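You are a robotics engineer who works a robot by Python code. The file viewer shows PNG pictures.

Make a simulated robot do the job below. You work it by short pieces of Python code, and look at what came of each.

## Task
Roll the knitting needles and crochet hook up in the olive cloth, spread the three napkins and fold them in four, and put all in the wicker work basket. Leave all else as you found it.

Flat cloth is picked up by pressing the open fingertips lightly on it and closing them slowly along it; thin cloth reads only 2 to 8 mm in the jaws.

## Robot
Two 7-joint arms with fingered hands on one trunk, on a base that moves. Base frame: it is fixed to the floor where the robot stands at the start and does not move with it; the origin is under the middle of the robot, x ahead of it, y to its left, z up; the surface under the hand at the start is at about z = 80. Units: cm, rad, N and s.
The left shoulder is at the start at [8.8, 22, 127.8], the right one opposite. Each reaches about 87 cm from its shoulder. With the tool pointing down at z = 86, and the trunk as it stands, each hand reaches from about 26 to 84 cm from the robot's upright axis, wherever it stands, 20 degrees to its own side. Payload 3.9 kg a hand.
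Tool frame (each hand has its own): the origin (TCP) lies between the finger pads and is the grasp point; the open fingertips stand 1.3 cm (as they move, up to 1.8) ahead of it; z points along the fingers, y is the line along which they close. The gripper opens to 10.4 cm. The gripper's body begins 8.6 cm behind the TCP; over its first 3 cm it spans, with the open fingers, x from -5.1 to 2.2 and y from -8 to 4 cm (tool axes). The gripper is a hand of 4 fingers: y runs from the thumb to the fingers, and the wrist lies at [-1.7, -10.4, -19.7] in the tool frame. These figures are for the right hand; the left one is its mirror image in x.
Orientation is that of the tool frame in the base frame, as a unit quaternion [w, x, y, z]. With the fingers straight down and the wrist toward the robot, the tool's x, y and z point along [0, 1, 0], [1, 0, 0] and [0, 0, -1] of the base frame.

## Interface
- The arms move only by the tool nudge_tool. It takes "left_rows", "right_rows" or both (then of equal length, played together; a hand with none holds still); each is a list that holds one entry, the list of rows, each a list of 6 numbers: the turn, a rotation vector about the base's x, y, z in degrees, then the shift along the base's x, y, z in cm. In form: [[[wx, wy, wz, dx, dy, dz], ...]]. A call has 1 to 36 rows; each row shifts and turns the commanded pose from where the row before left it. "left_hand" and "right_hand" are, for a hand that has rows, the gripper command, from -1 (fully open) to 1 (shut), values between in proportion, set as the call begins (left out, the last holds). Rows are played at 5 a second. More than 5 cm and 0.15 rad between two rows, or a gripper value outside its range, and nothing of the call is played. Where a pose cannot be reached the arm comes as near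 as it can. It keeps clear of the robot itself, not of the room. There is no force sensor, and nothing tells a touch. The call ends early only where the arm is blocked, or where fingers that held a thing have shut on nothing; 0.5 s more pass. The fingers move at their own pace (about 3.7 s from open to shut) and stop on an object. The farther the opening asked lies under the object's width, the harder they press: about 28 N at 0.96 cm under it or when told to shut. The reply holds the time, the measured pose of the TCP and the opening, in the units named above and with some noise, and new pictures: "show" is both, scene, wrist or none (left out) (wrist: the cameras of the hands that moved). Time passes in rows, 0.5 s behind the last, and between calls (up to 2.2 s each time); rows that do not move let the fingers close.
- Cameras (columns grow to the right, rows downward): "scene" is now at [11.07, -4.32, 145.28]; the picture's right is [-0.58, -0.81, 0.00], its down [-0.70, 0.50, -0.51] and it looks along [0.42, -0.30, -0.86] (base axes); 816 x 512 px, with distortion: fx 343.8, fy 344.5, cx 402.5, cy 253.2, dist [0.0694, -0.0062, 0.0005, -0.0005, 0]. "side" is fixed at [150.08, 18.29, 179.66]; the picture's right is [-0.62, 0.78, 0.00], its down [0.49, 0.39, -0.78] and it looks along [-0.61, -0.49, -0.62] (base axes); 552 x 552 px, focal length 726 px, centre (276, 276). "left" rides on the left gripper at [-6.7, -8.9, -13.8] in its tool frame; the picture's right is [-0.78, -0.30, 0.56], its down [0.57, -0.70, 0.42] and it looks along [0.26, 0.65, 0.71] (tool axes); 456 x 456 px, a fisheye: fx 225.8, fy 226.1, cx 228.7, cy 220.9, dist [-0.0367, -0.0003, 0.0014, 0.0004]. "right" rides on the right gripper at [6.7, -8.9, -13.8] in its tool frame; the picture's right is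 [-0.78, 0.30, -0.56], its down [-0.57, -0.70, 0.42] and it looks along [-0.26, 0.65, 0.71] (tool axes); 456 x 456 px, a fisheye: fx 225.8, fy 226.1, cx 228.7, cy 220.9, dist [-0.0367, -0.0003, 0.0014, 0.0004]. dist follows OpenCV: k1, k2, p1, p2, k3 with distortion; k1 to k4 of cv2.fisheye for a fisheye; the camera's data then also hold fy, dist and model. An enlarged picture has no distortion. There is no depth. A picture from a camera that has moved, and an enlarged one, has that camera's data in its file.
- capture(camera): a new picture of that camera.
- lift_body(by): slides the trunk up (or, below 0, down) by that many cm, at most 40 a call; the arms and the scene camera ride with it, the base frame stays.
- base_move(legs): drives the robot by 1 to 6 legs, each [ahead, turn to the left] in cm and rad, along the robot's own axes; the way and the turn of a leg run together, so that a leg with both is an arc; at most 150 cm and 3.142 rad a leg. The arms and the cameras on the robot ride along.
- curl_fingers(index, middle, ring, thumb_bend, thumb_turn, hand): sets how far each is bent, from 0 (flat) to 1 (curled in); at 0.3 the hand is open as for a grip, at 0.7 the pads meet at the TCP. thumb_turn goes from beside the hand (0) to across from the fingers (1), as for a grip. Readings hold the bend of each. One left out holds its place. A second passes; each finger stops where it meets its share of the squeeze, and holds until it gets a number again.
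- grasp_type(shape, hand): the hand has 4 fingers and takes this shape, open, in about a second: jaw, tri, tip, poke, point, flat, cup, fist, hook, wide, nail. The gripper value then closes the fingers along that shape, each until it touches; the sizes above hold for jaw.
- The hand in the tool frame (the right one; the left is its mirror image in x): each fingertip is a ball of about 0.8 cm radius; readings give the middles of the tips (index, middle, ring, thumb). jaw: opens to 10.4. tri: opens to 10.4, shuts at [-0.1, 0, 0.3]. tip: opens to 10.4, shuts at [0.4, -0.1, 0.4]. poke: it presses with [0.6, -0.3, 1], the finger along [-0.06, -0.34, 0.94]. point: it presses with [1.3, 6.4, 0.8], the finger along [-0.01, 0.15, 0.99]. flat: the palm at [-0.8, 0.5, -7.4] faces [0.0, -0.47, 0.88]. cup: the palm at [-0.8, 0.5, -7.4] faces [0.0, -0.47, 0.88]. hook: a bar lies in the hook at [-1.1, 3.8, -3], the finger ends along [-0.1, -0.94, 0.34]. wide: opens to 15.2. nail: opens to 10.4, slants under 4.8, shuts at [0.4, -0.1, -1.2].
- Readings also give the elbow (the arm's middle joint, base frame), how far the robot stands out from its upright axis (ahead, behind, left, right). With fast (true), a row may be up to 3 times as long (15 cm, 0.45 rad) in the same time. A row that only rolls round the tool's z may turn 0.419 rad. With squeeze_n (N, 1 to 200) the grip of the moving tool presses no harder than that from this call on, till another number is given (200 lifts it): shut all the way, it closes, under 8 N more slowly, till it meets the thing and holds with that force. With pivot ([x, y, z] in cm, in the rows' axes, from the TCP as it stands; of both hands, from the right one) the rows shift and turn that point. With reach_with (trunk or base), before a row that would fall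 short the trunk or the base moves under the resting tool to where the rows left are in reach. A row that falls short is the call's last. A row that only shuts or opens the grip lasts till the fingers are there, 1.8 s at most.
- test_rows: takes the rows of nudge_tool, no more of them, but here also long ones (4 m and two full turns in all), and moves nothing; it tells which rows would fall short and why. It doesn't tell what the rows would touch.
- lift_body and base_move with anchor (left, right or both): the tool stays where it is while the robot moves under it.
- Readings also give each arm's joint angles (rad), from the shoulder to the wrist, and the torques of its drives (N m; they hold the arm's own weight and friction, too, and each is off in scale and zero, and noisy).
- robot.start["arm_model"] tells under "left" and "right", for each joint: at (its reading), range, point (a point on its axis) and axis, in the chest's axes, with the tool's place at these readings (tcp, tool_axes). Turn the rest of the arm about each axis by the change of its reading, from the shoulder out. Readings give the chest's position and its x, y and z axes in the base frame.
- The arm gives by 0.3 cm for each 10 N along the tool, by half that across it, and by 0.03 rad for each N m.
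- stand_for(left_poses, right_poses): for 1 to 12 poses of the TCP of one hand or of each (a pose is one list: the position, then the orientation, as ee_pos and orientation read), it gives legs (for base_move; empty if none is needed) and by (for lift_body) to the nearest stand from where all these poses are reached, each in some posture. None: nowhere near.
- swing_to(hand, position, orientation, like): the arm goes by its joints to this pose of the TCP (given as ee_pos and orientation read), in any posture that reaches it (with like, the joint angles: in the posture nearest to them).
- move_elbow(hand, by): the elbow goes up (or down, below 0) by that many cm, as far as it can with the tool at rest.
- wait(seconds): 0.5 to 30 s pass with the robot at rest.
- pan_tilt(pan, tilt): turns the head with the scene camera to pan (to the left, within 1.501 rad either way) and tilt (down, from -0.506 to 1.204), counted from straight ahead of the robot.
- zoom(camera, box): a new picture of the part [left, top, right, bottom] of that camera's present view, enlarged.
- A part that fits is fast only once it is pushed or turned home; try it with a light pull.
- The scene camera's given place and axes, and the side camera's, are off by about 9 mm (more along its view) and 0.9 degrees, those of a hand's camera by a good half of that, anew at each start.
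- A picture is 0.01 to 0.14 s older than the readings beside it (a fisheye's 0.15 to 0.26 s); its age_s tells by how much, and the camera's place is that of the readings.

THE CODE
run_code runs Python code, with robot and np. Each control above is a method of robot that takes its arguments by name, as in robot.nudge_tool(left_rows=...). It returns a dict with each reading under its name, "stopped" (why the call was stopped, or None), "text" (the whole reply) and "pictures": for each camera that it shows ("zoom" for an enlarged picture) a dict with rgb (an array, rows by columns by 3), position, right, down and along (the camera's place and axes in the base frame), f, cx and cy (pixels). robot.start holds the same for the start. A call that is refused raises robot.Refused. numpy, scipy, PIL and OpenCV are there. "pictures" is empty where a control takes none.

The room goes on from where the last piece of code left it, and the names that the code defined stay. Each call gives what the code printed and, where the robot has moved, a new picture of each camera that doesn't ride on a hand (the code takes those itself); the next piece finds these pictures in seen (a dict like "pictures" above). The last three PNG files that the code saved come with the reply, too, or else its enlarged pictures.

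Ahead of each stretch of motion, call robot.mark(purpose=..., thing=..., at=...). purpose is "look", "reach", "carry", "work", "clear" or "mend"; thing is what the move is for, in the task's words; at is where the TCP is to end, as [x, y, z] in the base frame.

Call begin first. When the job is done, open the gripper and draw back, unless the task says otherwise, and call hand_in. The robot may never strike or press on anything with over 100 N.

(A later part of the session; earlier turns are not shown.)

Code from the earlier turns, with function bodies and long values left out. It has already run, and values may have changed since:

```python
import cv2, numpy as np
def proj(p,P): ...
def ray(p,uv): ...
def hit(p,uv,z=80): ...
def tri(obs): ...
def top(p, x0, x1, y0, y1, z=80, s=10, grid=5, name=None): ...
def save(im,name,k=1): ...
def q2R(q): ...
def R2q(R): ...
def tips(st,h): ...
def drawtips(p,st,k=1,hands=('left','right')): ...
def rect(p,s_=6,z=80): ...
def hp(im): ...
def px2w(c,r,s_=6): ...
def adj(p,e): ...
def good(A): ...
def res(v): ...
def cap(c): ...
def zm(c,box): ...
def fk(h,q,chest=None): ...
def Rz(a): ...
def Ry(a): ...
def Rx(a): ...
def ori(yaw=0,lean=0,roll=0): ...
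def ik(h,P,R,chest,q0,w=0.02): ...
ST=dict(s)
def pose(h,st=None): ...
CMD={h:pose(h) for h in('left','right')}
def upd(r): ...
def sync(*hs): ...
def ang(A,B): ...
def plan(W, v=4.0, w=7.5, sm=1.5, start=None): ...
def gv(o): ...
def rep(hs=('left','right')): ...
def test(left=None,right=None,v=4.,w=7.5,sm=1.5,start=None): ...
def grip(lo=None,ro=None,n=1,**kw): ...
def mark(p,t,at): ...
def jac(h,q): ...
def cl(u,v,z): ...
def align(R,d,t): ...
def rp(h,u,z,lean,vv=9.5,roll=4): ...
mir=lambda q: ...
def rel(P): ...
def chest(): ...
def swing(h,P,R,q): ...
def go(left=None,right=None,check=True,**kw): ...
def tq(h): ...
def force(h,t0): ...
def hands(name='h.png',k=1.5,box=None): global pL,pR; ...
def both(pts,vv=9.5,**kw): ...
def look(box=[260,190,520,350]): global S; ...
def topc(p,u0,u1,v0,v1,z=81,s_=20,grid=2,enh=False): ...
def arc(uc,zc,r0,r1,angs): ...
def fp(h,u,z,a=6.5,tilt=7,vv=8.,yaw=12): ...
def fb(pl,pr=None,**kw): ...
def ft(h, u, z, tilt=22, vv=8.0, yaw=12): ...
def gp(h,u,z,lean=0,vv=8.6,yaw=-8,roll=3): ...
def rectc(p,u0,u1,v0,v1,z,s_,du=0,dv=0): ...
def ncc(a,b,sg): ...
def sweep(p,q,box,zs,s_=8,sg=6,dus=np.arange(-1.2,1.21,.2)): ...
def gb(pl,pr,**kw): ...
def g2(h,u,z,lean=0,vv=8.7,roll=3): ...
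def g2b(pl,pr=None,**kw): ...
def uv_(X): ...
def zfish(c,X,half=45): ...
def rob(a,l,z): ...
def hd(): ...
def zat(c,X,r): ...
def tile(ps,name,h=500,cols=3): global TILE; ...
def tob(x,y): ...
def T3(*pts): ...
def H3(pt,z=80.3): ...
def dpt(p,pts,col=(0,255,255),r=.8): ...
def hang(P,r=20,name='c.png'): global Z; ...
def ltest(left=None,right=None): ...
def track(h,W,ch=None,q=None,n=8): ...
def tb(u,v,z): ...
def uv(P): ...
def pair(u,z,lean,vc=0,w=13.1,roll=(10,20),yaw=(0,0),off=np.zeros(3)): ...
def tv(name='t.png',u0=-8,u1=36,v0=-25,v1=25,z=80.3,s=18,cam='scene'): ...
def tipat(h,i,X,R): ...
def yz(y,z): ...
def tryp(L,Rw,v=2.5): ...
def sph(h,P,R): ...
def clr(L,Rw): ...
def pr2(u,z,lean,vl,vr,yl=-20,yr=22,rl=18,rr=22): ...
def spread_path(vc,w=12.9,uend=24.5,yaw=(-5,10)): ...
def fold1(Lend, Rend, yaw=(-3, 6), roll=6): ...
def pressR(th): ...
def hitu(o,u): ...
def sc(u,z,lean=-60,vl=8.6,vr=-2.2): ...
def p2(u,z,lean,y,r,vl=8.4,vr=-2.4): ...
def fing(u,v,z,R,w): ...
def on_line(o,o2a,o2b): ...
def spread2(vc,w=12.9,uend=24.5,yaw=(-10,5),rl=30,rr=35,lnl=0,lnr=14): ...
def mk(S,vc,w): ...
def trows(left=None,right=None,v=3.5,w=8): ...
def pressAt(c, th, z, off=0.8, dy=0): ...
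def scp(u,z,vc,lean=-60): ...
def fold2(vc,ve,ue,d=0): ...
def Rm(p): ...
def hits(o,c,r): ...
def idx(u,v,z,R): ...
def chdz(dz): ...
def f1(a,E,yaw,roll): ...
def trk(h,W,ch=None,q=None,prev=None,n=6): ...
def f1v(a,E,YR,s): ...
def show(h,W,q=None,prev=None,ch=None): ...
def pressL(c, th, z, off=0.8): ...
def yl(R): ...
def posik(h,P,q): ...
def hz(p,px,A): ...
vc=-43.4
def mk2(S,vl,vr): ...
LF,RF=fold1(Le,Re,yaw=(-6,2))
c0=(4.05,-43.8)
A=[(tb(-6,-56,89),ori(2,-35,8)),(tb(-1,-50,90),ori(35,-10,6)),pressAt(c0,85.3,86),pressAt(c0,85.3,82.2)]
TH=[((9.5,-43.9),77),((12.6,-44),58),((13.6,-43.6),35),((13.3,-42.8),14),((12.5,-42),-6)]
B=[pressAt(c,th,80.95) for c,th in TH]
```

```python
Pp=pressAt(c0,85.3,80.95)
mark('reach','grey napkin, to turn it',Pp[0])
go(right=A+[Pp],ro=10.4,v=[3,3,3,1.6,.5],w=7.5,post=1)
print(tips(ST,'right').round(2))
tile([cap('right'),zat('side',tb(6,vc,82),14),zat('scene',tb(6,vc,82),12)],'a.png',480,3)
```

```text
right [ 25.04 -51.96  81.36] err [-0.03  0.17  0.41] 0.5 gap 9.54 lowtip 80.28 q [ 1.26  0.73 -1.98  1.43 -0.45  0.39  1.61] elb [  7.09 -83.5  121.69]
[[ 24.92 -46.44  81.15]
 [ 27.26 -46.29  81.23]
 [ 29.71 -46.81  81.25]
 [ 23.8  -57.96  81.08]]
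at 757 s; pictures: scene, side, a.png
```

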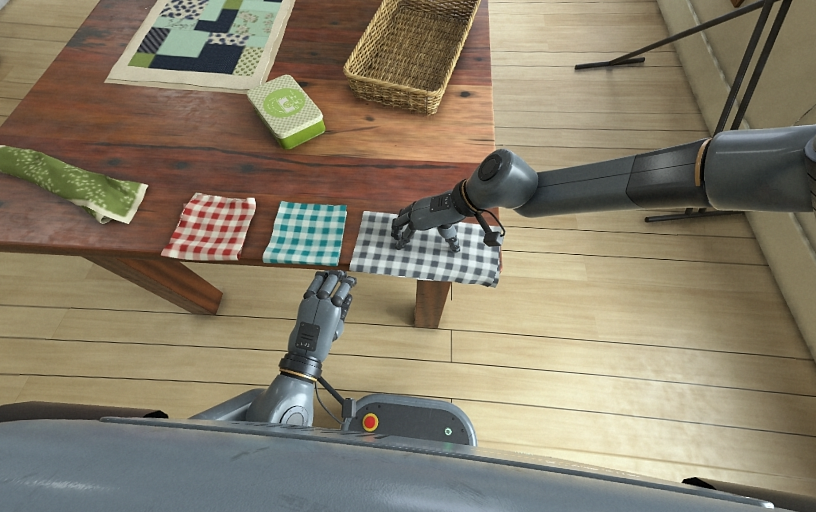

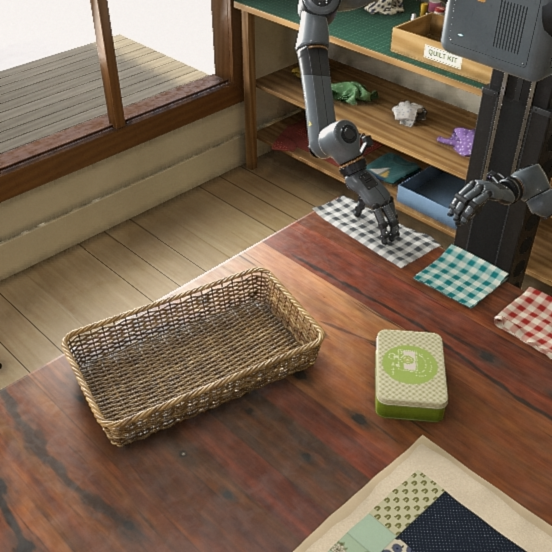

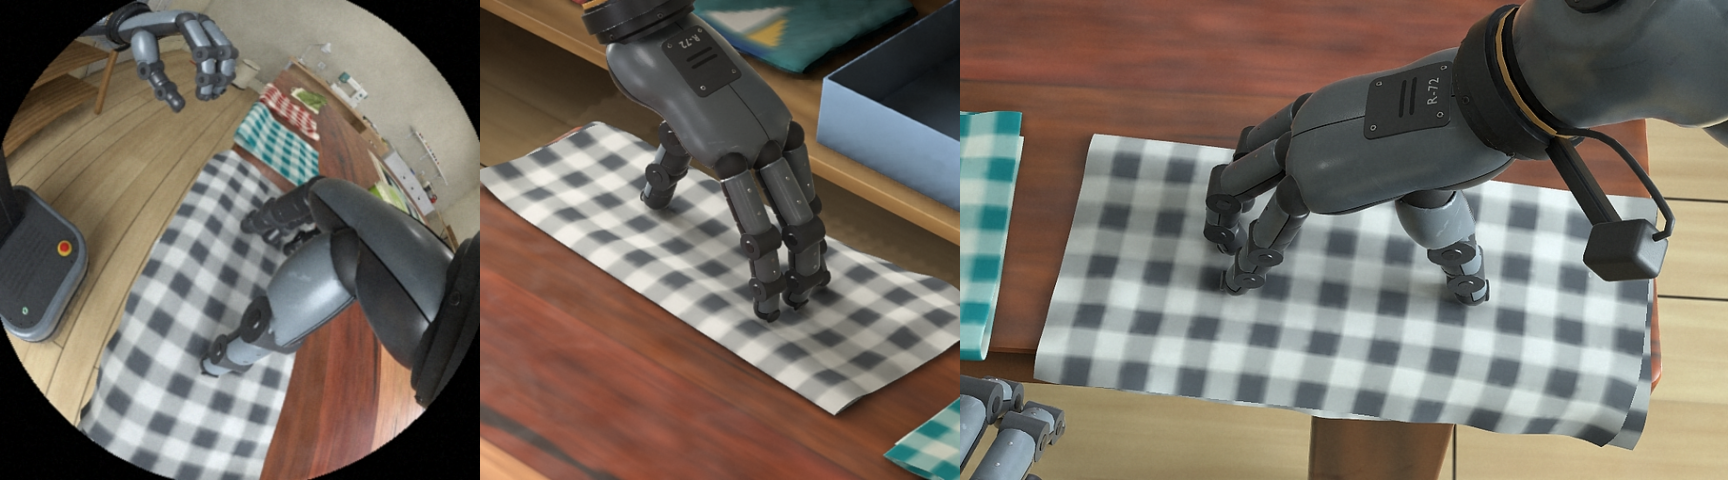

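```python
TH=[((9.5,-43.9),77),((12.6,-44),58),((13.6,-43.6),35),((13.4,-42.9),14),((12.7,-42.3),-3)]
B=[pressAt(c,th,81.03) for c,th in TH]
mark('work','grey napkin: turn it on the table',B[-1][0])
go(right=B,v=1.7,w=5.5,post=1)
tv('t.png',-8,34,-62,-20,80.6,20)
tile([cap('right'),zat('side',tb(12,vc,82),18),cap('left')],'a.png',480,3)
```

```text
right [ 32.91 -52.15  81.33] err [-0.01  0.12  0.3 ] 0.3 gap 10.26 lowtip 80.24 q [ 1.46  0.49 -2.18  1.65  0.43 -0.87  2.31] elb [ 11.22 -75.99 124.79]
at 762 s; pictures: scene, side, t.png, a.png
```

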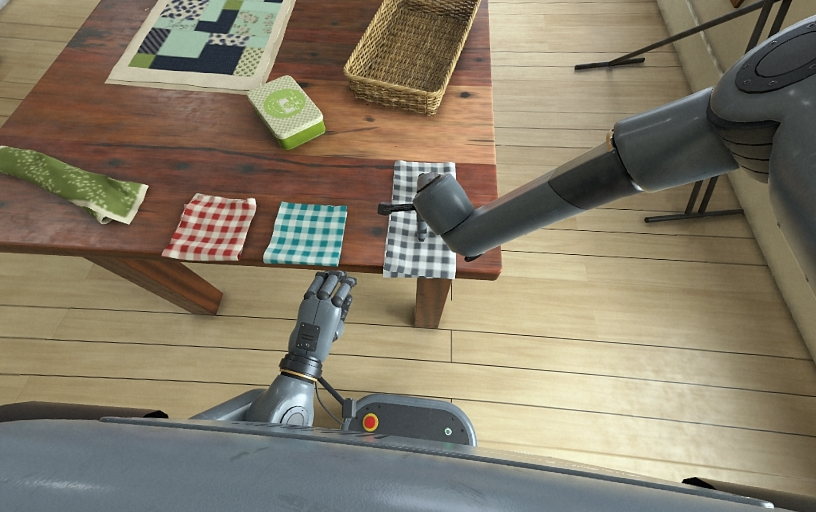

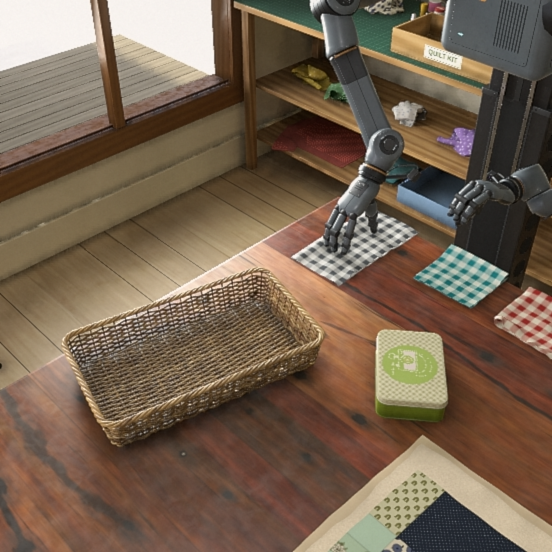

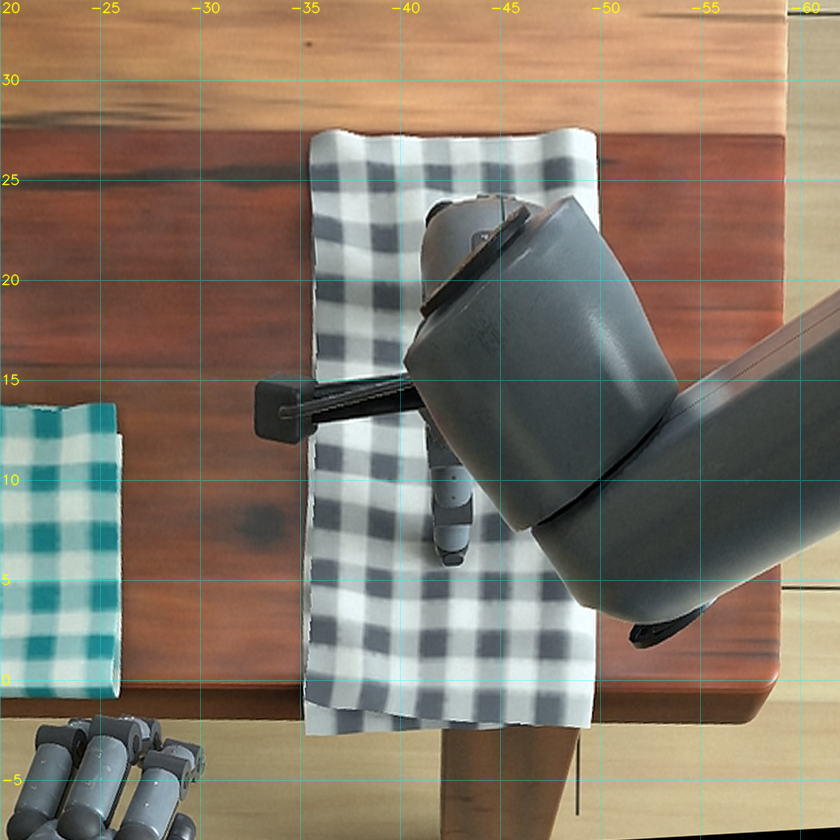

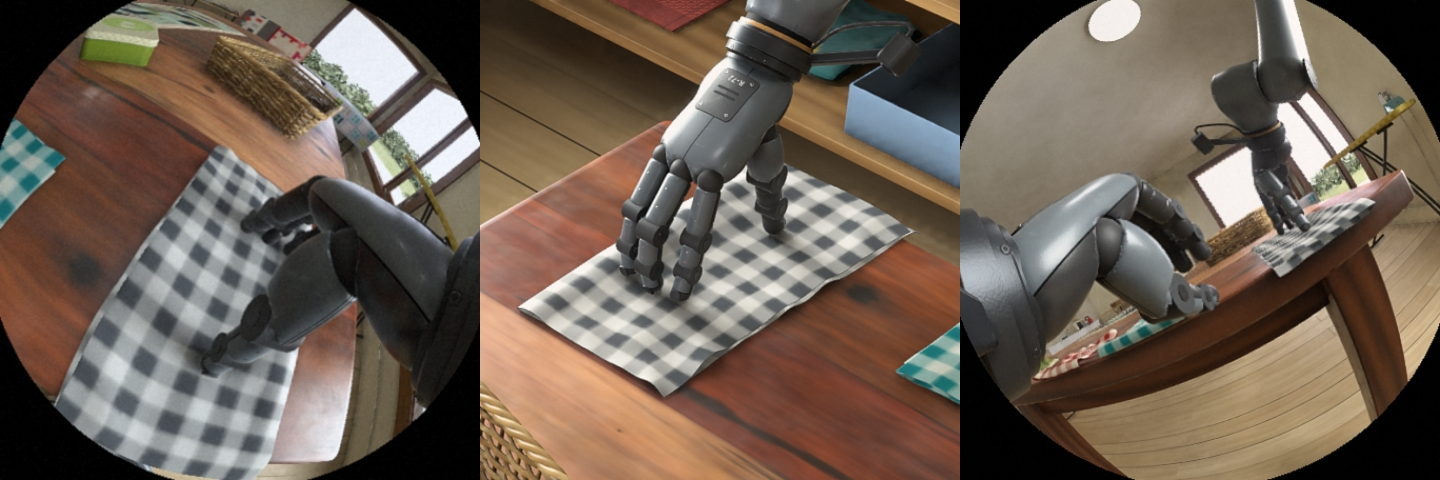

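```python
v2=-42.4
Rw=[pressAt((12.4,-42.3),-3,81.03),(tb(11.5,-43.5,85.5),ori(-7,-4,4)),(tb(3,-47,89),ori(2,-25,8)),(tb(-5.5,v2-5.6,85.5),ori(8,-48,10)),scp(-5.2,79.6,v2)[1]]
Lw=[CMD['left'],CMD['left'],(tb(-7,-31,83.6),ori(-14,-54,-7)),(tb(-6.6,-34.5,81.8),ori(-18,-57,-9)),scp(-5.2,79.6,v2)[0]]
print(clr(Lw,Rw))
A=[scp(-.1,80.3,v2),scp(-.6,81.35,v2)]+fold2(v2,-42.6,9.4,.7)+[p2(12,85.2,50,0,20,v2+9,v2-9)]
show('right',Rw+[a[1] for a in A]);print();show('left',Lw+[a[0] for a in A])
print(clr([a[0] for a in A],[a[1] for a in A]))
print(trows(Lw,Rw,v=[.4,2.5,3.2,3.2,2.2],w=7))
```

```text
[12.9, 14.5, 14.1, 9.6, 6.9]
[ 1.46  0.49 -2.18  1.65  0.44 -0.87  2.31] q6min 0.86 e 0.0
[ 1.54  0.59 -2.18  1.82  0.36 -0.91  2.32] q6min 0.88 e 0.0
[ 1.42  0.81 -2.35  2.11 -0.41 -1.25  2.57] q6min 0.96 e 0.0
[ 1.11  0.63 -2.5   1.87 -0.93 -1.72  2.67] q6min 1.33 e 0.0
[ 0.9   0.46 -2.5   1.43 -1.01 -1.83  2.78] q6min 1.74 e 0.0
[ 0.97  0.47 -2.47  1.39 -0.97 -1.74  2.84] q6min 1.74 e 0.0
[ 0.99  0.49 -2.47  1.45 -0.98 -1.75  2.82] q6min 1.74 e 0.0
[ 1.18  0.66 -2.49  1.86 -0.88 -1.6   2.75] q6min 1.6 e 0.0
[ 1.52  0.98 -2.53  2.43 -0.6  -1.23  2.7 ] q6min 1.23 e 0.0
[ 1.79  1.07 -2.46  2.39 -0.09 -0.73  2.68] q6min 0.73 e 0.0
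[ 1.98  0.83 -2.55  2.09  0.45 -0.19  2.62] q6min 0.19 e 0.0
[ 1.68  0.75 -2.1   1.73  1.96 -0.53  1.17] q6min 0.05 e 0.09
[ 1.43  0.56 -1.88  1.23  2.19 -0.94  0.85] q6min 0.6 e 0.0
[ 1.41  0.6  -1.85  1.16  2.19 -0.98  0.76] q6min 0.94 e 0.0

[-0.39  0.84 -0.87  1.79 -1.97 -0.94  2.52] q6min 0.94 e 0.0
[-0.39  0.84 -0.87  1.79 -1.97 -0.94  2.52] q6min 0.94 e 0.0
[-0.35  0.82 -0.9   1.76 -2.01 -0.94  2.55] q6min 0.94 e 0.0
[-0.25  0.76 -0.97  1.63 -2.11 -0.96  2.66] q6min 0.95 e 0.0
[-0.14  0.67 -1.02  1.46 -2.2  -1.    2.76] q6min 0.97 e 0.0
[-0.06  0.65 -0.98  1.43 -2.16 -0.93  2.79] q6min 0.93 e 0.0
[-0.08  0.67 -0.97  1.48 -2.15 -0.92  2.76] q6min 0.92 e 0.0
[-0.24  0.79 -0.85  1.85 -1.83 -0.57  2.46] q6min 0.57 e 0.0
[-0.21  0.99 -1.    2.45 -0.61 -0.84  1.53] q6min 0.47 e 0.01
[ 0.15  0.95 -0.9   2.47  0.17 -1.18  1.41] q6min 0.9 e 0.0
[ 0.41  0.83 -0.79  2.18  0.75 -1.33  1.33] q6min 1.21 e 0.0
[ 0.58  0.68 -0.79  1.77  1.05 -1.41  1.17] q6min 1.34 e 0.0
[ 0.73  0.51 -0.83  1.34  1.23 -1.5   1.  ] q6min 1.42 e 0.0
[ 0.75  0.56 -0.8   1.29  1.25 -1.5   0.91] q6min 1.5 e 0.0
[6.9, 6.9, 6.9, 5.9, 4.1, 3.6, 3.6, 2.5, 10.1]
every row is in reach
at 762 s; pictures: scene, side
```

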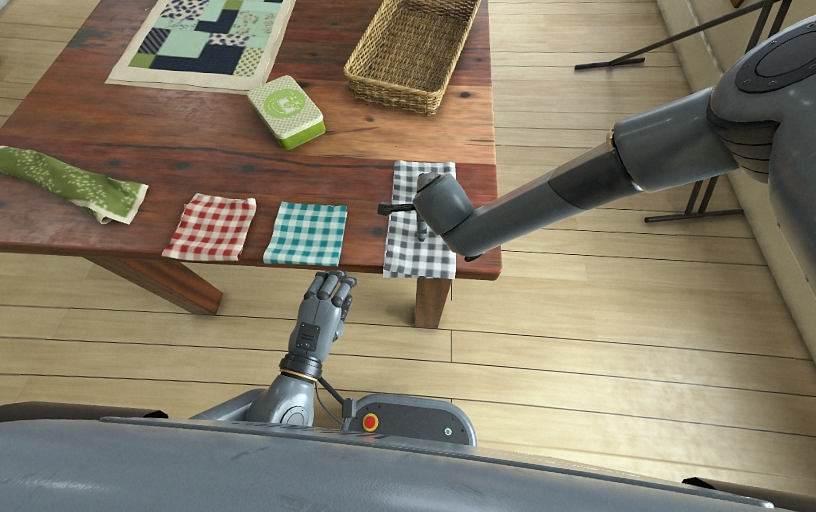

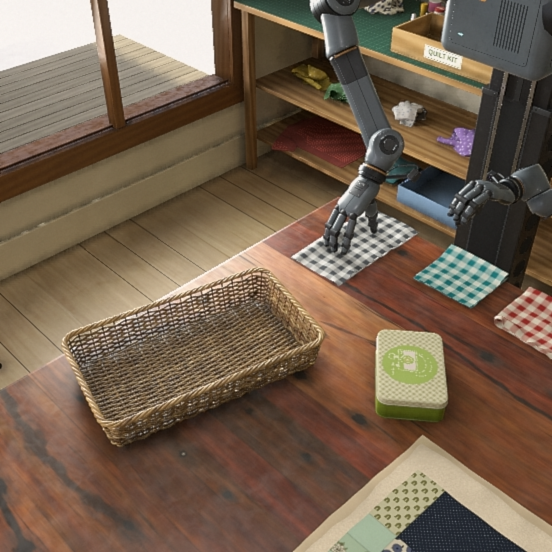

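```python
mark('reach','grey napkin, near end',Rw[-1][0])
go(right=Rw[:2],v=[.4,2.5],w=7,quiet=True)
go(Lw[2:],Rw[2:],lo=4.8,ro=4.8,v=[3.2,3.2,2.2],w=7,post=1)
tv('t.png',-10,30,-60,-24,80.6,20)
tile([dpt(cap('left'),tips(ST,'left')),dpt(cap('right'),tips(ST,'right'))],'a.png',640,2)
```

```text
left [ 15.88 -44.18  79.56] err [-0.   -0.02 -0.04] 0.2 gap 4.77 lowtip 75.83 q [-0.14  0.67 -1.02  1.46 -2.19 -1.    2.76] elb [-12.   -7.5 102.5]
right [ 14.52 -54.82  79.6 ] err [-0.12  0.07  0.  ] 0.2 gap 4.77 lowtip 75.89 q [ 0.65  0.65 -2.1   1.42 -1.38 -1.57  2.68] elb [ -3.79 -84.19 107.2 ]
at 766 s; pictures: scene, side, t.png, a.png
```

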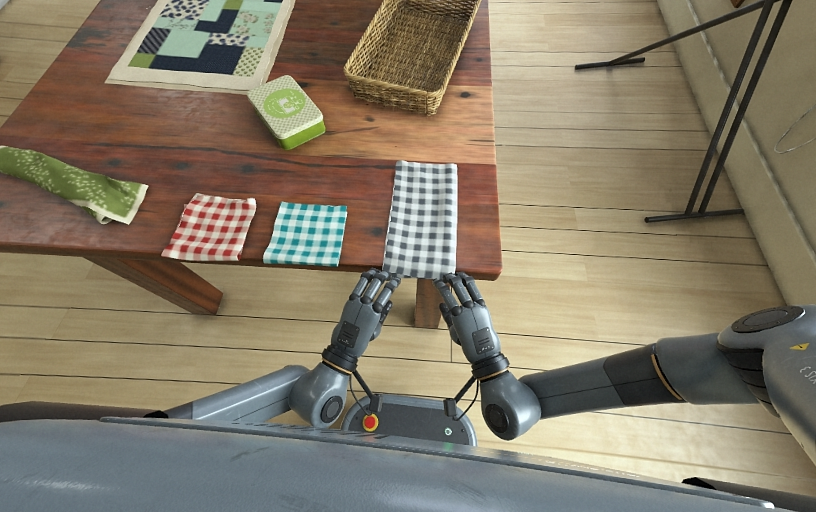

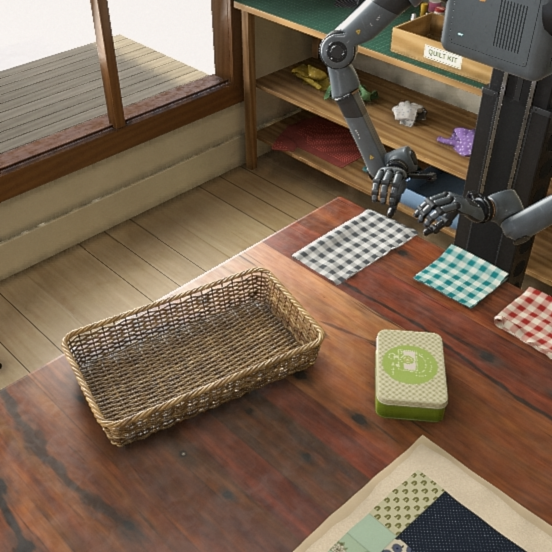

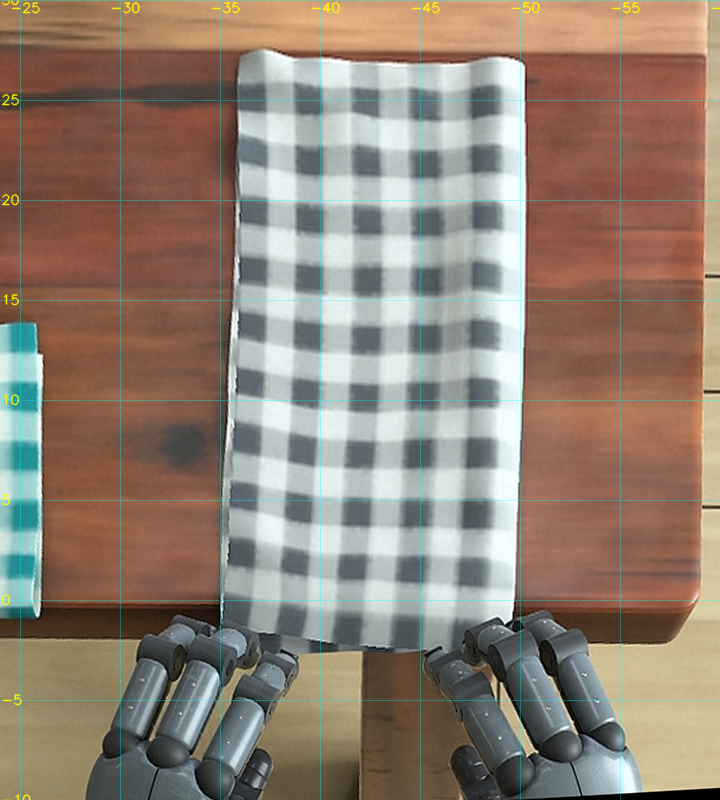

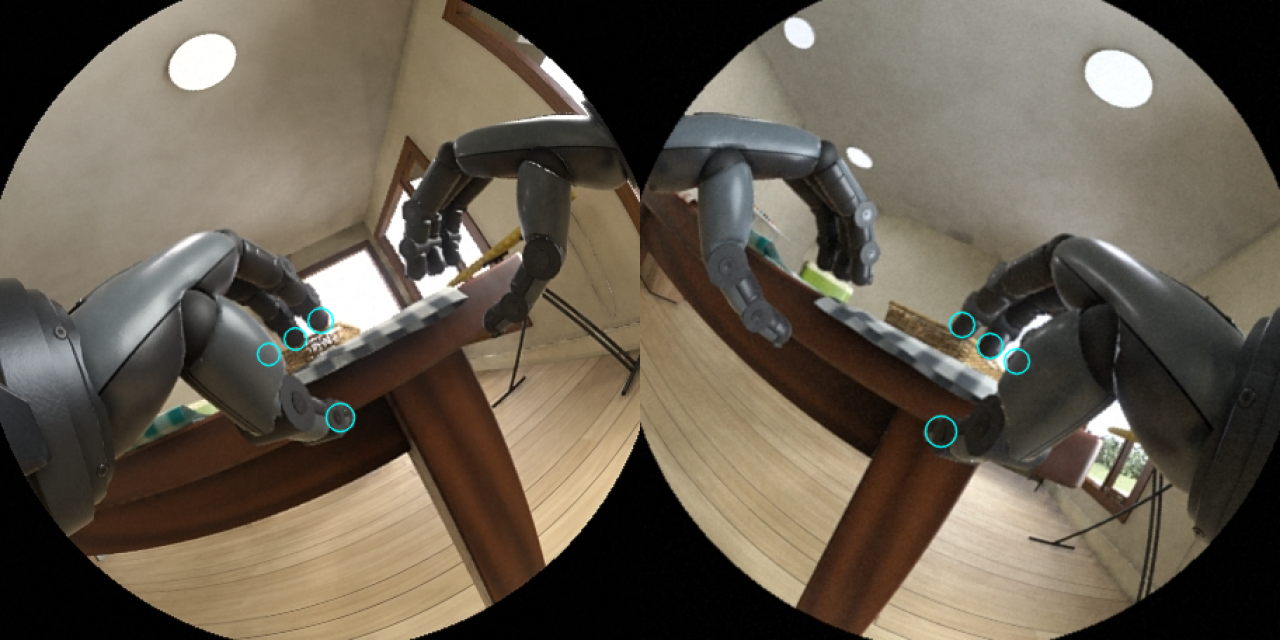

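```python
v2=-42.25
a=scp(-.1,80.3,v2);b=scp(-.6,81.35,v2)
mark('reach','grey napkin, near end',b[1][0])
go([a[0]],[a[1]],v=1.3,quiet=True)
go([b[0]],[b[1]],lo=0,ro=0,v=.3,post=4,squeeze_n=12)
print(np.array(ST['left_fingertips']),np.array(ST['right_fingertips']))
tile([zat('left',pose('left')[0],5),zat('right',pose('right')[0],5),zat('scene',tb(0,v2,81),8),zat('side',tb(0,v2,81),10)],'a.png',520,2)
F=fold2(v2,-42.9,9.4,.7)
show('left',[f[0] for f in F]);show('right',[f[1] for f in F])
```

```text
left [ 20.52 -44.52  81.33] err [ 0.05  0.02 -0.02] 0.3 gap 0.0 lowtip 79.5 q [-0.07  0.68 -0.99  1.48 -2.13 -0.93  2.75] elb [ -9.7   -7.48 102.6 ]
right [ 19.08 -55.16  81.29] err [-0.15  0.11 -0.06] 0.2 gap 0.0 lowtip 79.25 q [ 0.72  0.69 -2.06  1.44 -1.35 -1.49  2.71] elb [ -2.31 -84.8  108.79]
[[-0.68  0.43  0.49]
 [ 1.12  0.51  0.33]
 [ 2.98  0.32  0.02]
 [ 0.1  -0.94  0.42]] [[ 0.75  0.5   0.57]
 [-1.14  0.44  0.44]
 [-2.96  0.32 -0.08]
 [-0.08 -1.22  0.36]]
[-0.23  0.8  -0.87  1.85 -1.81 -0.59  2.46] q6min 0.59 e 0.0
[-0.2   1.01 -1.    2.45 -0.61 -0.84  1.55] q6min 0.49 e 0.01
[ 0.16  0.97 -0.91  2.47  0.17 -1.17  1.43] q6min 0.9 e 0.0
[ 0.42  0.85 -0.81  2.19  0.75 -1.32  1.35] q6min 1.2 e 0.0
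[ 0.6   0.69 -0.81  1.77  1.07 -1.39  1.18] q6min 1.33 e 0.0
[ 0.74  0.51 -0.85  1.34  1.24 -1.49  1.01] q6min 1.41 e 0.0
[ 0.83  0.89 -2.07  1.85 -1.17 -1.31  2.55] q6min 1.31 e 0.0
[ 1.02  1.21 -2.09  2.44 -0.66 -1.08  2.33] q6min 1.08 e 0.0
[ 1.3   1.24 -1.99  2.44  0.08 -0.84  2.21] q6min 0.84 e 0.0
[ 1.57  1.08 -2.03  2.18  0.92 -0.58  1.91] q6min 0.58 e 0.0
[ 1.5   0.85 -1.89  1.75  1.74 -0.67  1.25] q6min 0.53 e 0.0
[ 1.33  0.6  -1.73  1.26  2.02 -1.    0.91] q6min 0.72 e 0.0
at 772 s; pictures: scene, side, a.png
```

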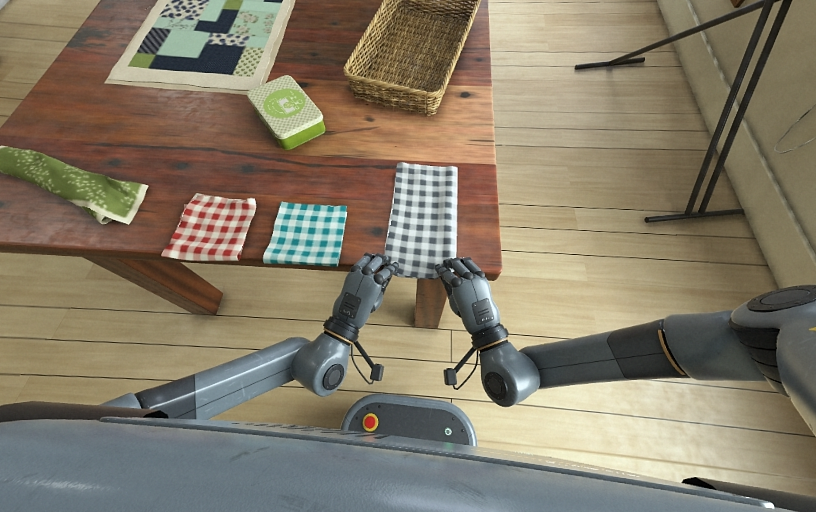

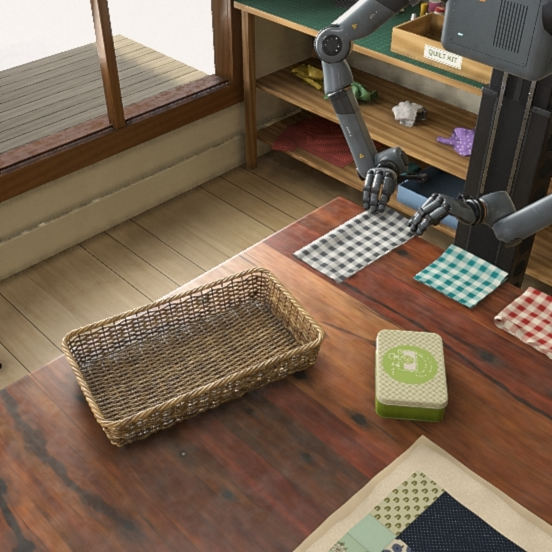

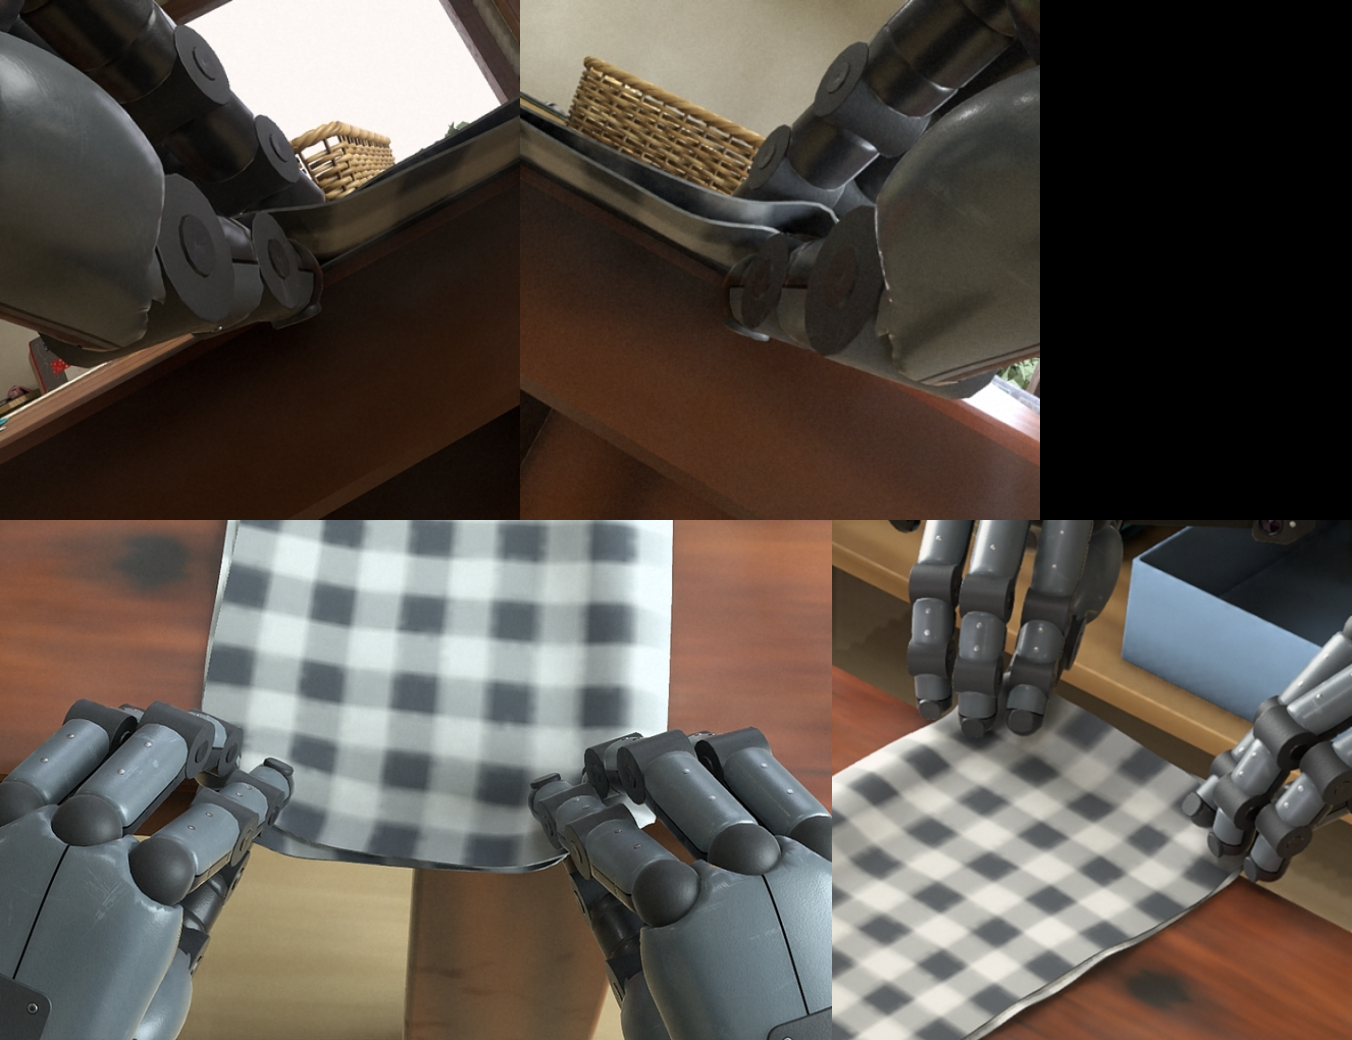

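```python
F=fold2(v2,-42.9,9.4,.3)
mark('work','grey napkin: second fold',F[-1][1][0])
go([f[0] for f in F[:4]],[f[1] for f in F[:4]],v=2.2,w=6,post=1)
tv('t.png',-8,24,-60,-26,80.6,22)
tile([cap('left'),cap('right'),zat('side',tb(6,v2,85),13)],'a.png',520,3)
```

```text
left [ 24.57 -45.66  92.48] err [-0.   -0.05  0.01] 0.3 gap 0.0 lowtip 90.72 q [ 0.33  0.73 -0.72  2.17  0.68 -1.4   1.26] elb [  2.3   -8.49 106.09]
right [ 23.24 -55.85  92.4 ] err [-0.14  0.09 -0.07] 0.1 gap 0.0 lowtip 90.32 q [ 1.56  1.07 -2.04  2.17  0.89 -0.58  1.93] elb [  3.31 -88.59 132.59]
at 776 s; pictures: scene, side, t.png, a.png
```

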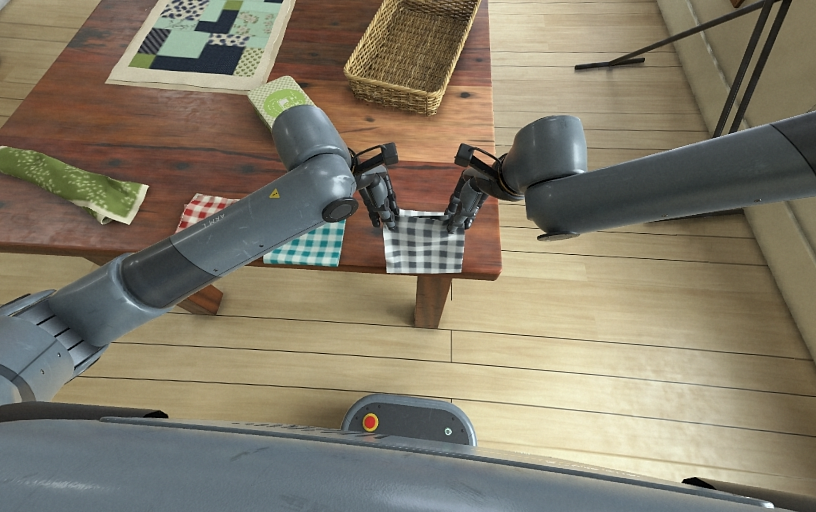

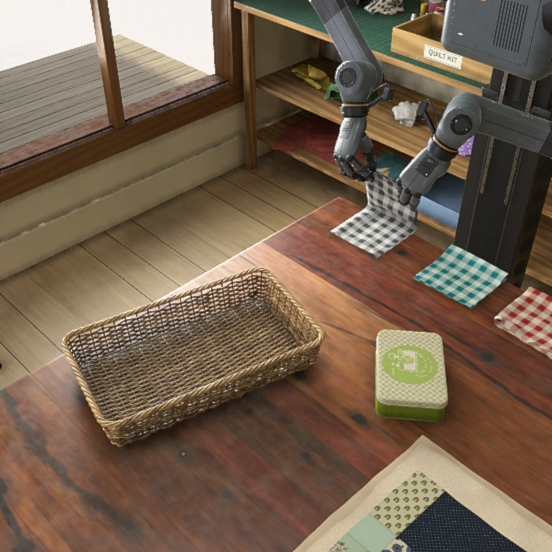

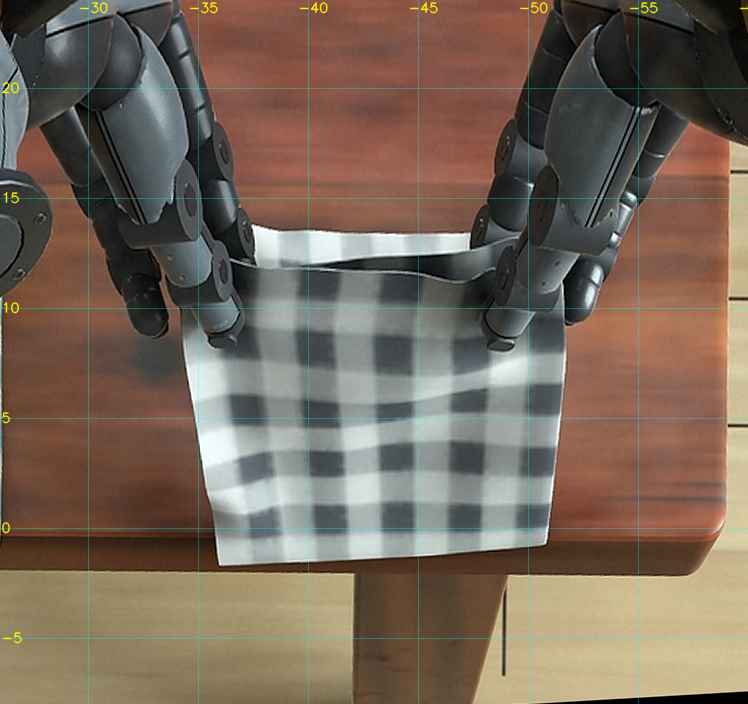

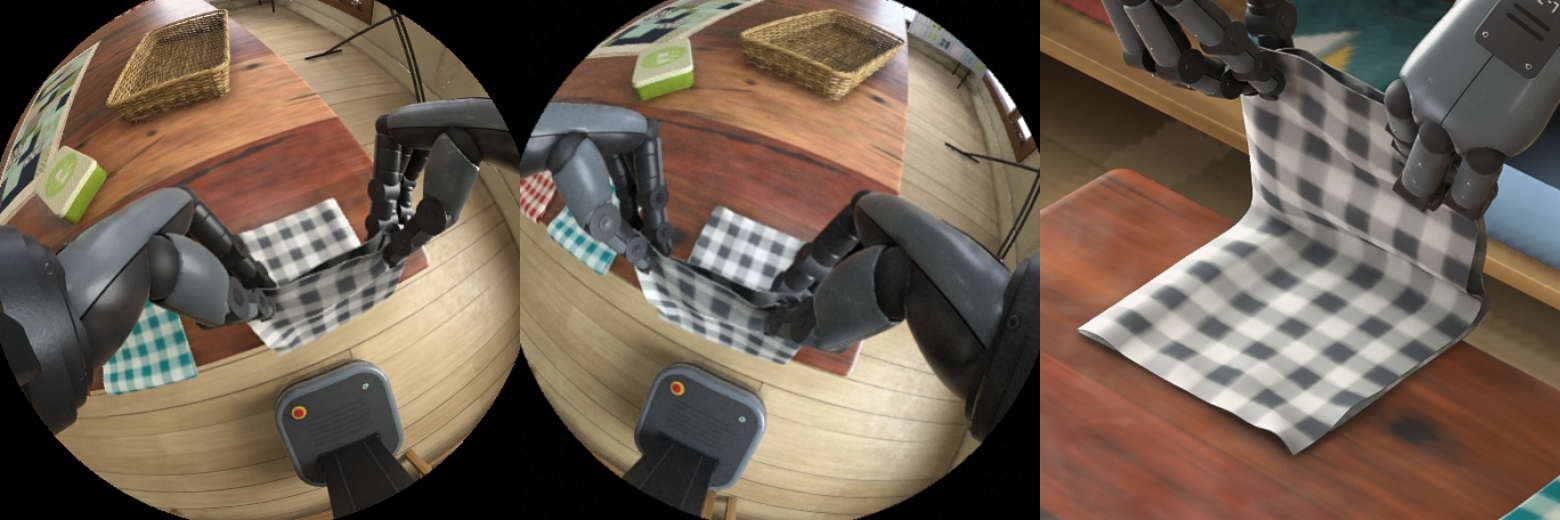

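```python
for px in((333,197),(240,233),(720,205),(812,228),(1078,332),(1293,455)):
    p,q=tob(*px);print(px,uv(hit(p,q,80.6)).round(1))
```

```text
(333, 197) [ 13.9 -50.8  80.6]
(240, 233) [ 14.1 -37.6  80.6]
(720, 205) [ 13.7 -36.9  80.6]
(812, 228) [ 15.4 -48.5  80.6]
(1078, 332) [ 13.5 -50.1  80.6]
(1293, 455) [ 13.8 -36.   80.6]
at 776 s; pictures: none, as the robot has not moved
```

```python
ve=-43.35
F2=[p2(8.4,88.4,38,0,22,ve+5.25,ve-5.15),p2(9.9,84.3,52,0,20,ve+5.15,ve-5.15)]
go([f[0] for f in F2],[f[1] for f in F2],v=[1.8,1.2],w=5,post=1)
tv('t.png',-8,24,-60,-26,81,22)
tile([cap('left'),cap('right'),zat('side',tb(8,ve,83),11)],'a.png',520,3)
```

```text
left [ 30.71 -47.22  84.35] err [-0.03 -0.14  0.05] 0.3 gap 0.0 lowtip 82.72 q [ 0.7   0.43 -0.75  1.3   1.14 -1.54  0.98] elb [ 10.8 -19.4 108. ]
right [ 29.37 -57.2   84.26] err [-0.19  0.12 -0.04] 0.3 gap 0.0 lowtip 82.18 q [ 1.35  0.59 -1.77  1.24  2.08 -0.98  0.89] elb [  9.9  -79.09 123.51]
at 778 s; pictures: scene, side, t.png, a.png
```

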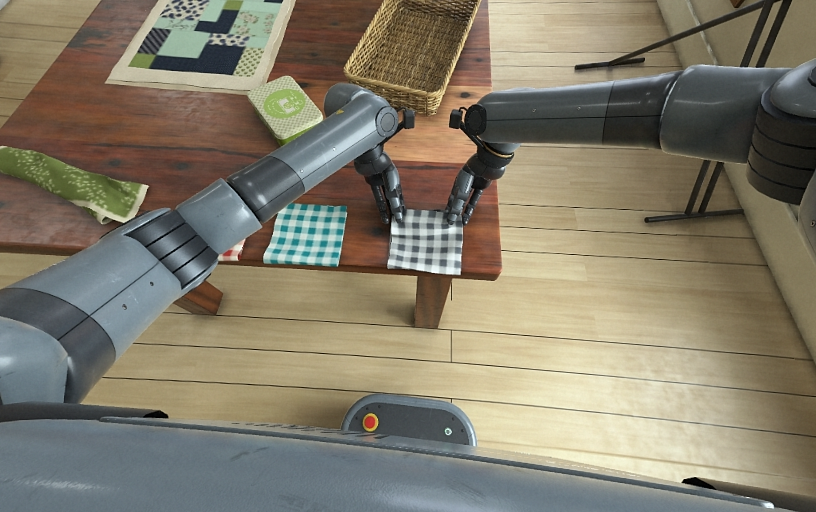

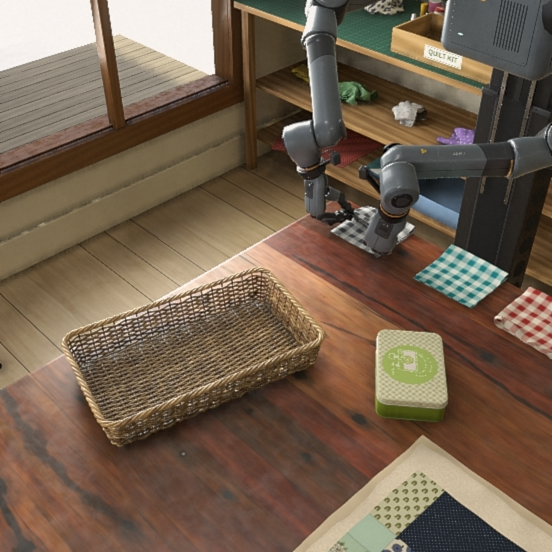

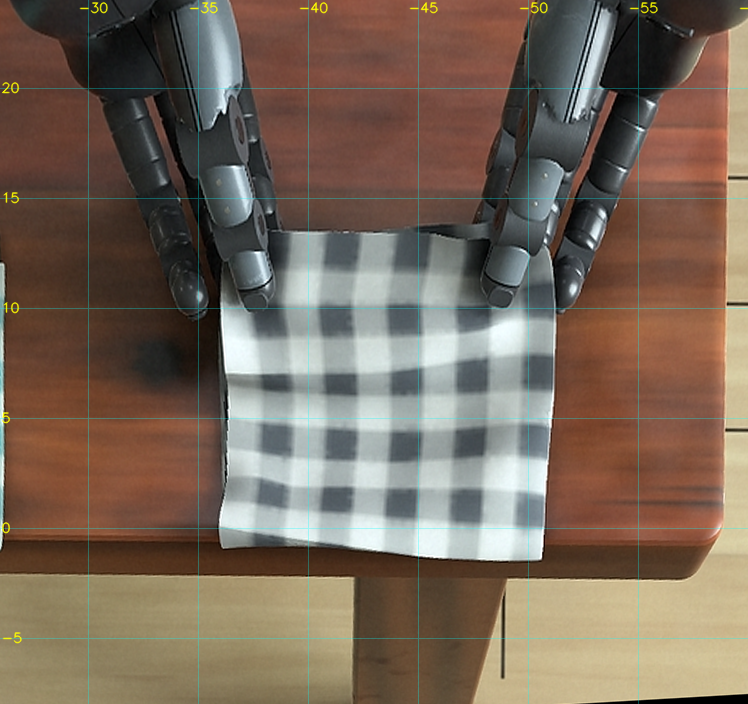

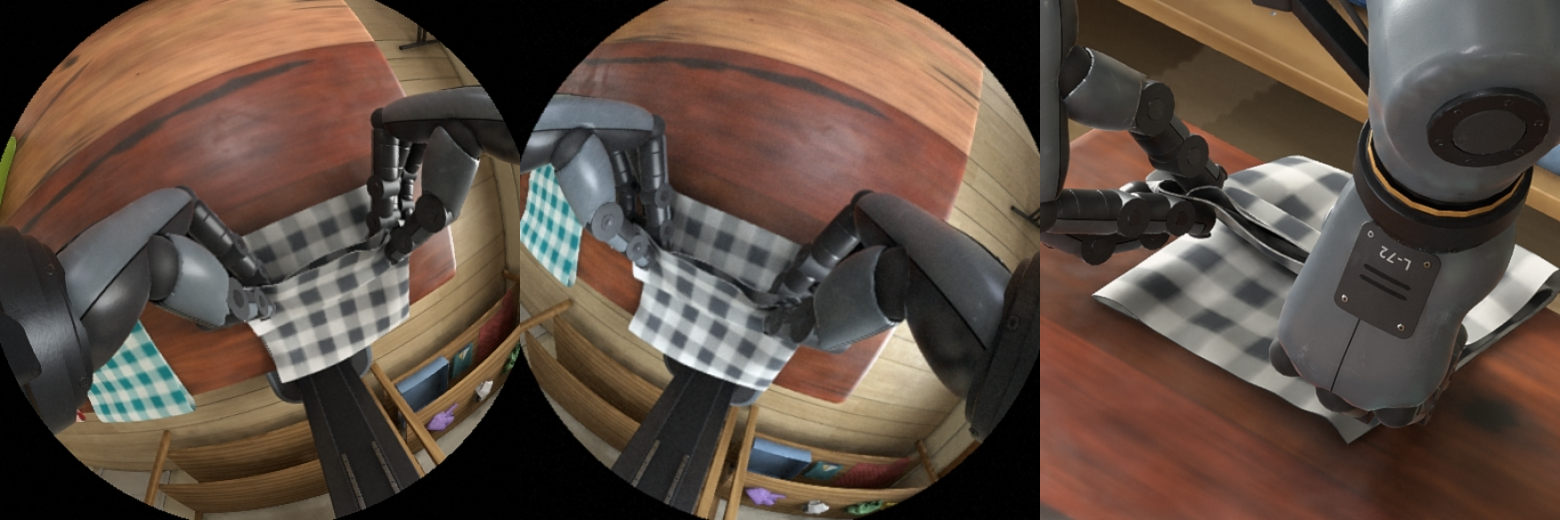

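```python
F3=[p2(12.3,85.2,50,0,20,ve+9,ve-9),p2(12.3,89.5,38,0,20,ve+11,ve-11)]
mark('clear','grey napkin',F3[-1][1][0])
go([f[0] for f in F3],[f[1] for f in F3],lo=1.9,ro=1.9,v=[1.1,2],w=5,pre=4,post=1)
tv('t.png',-8,24,-60,-26,81,22)
tile([cap('left'),cap('right'),zat('side',tb(8,ve,83),11)],'a.png',520,3)
```

```text
left [ 33.82 -41.58  89.52] err [ 0.02 -0.03  0.02] 0.2 gap 1.95 lowtip 86.75 q [ 0.61  0.65 -0.67  1.61  1.07 -1.49  0.98] elb [  9.18 -12.71 108.99]
right [ 31.07 -63.4   89.47] err [-0.2   0.   -0.03] 0.3 gap 1.92 lowtip 86.73 q [ 1.49  0.89 -1.87  1.58  1.92 -0.78  0.96] elb [  6.8  -85.11 129.71]
at 782 s; pictures: scene, side, t.png, a.png
```

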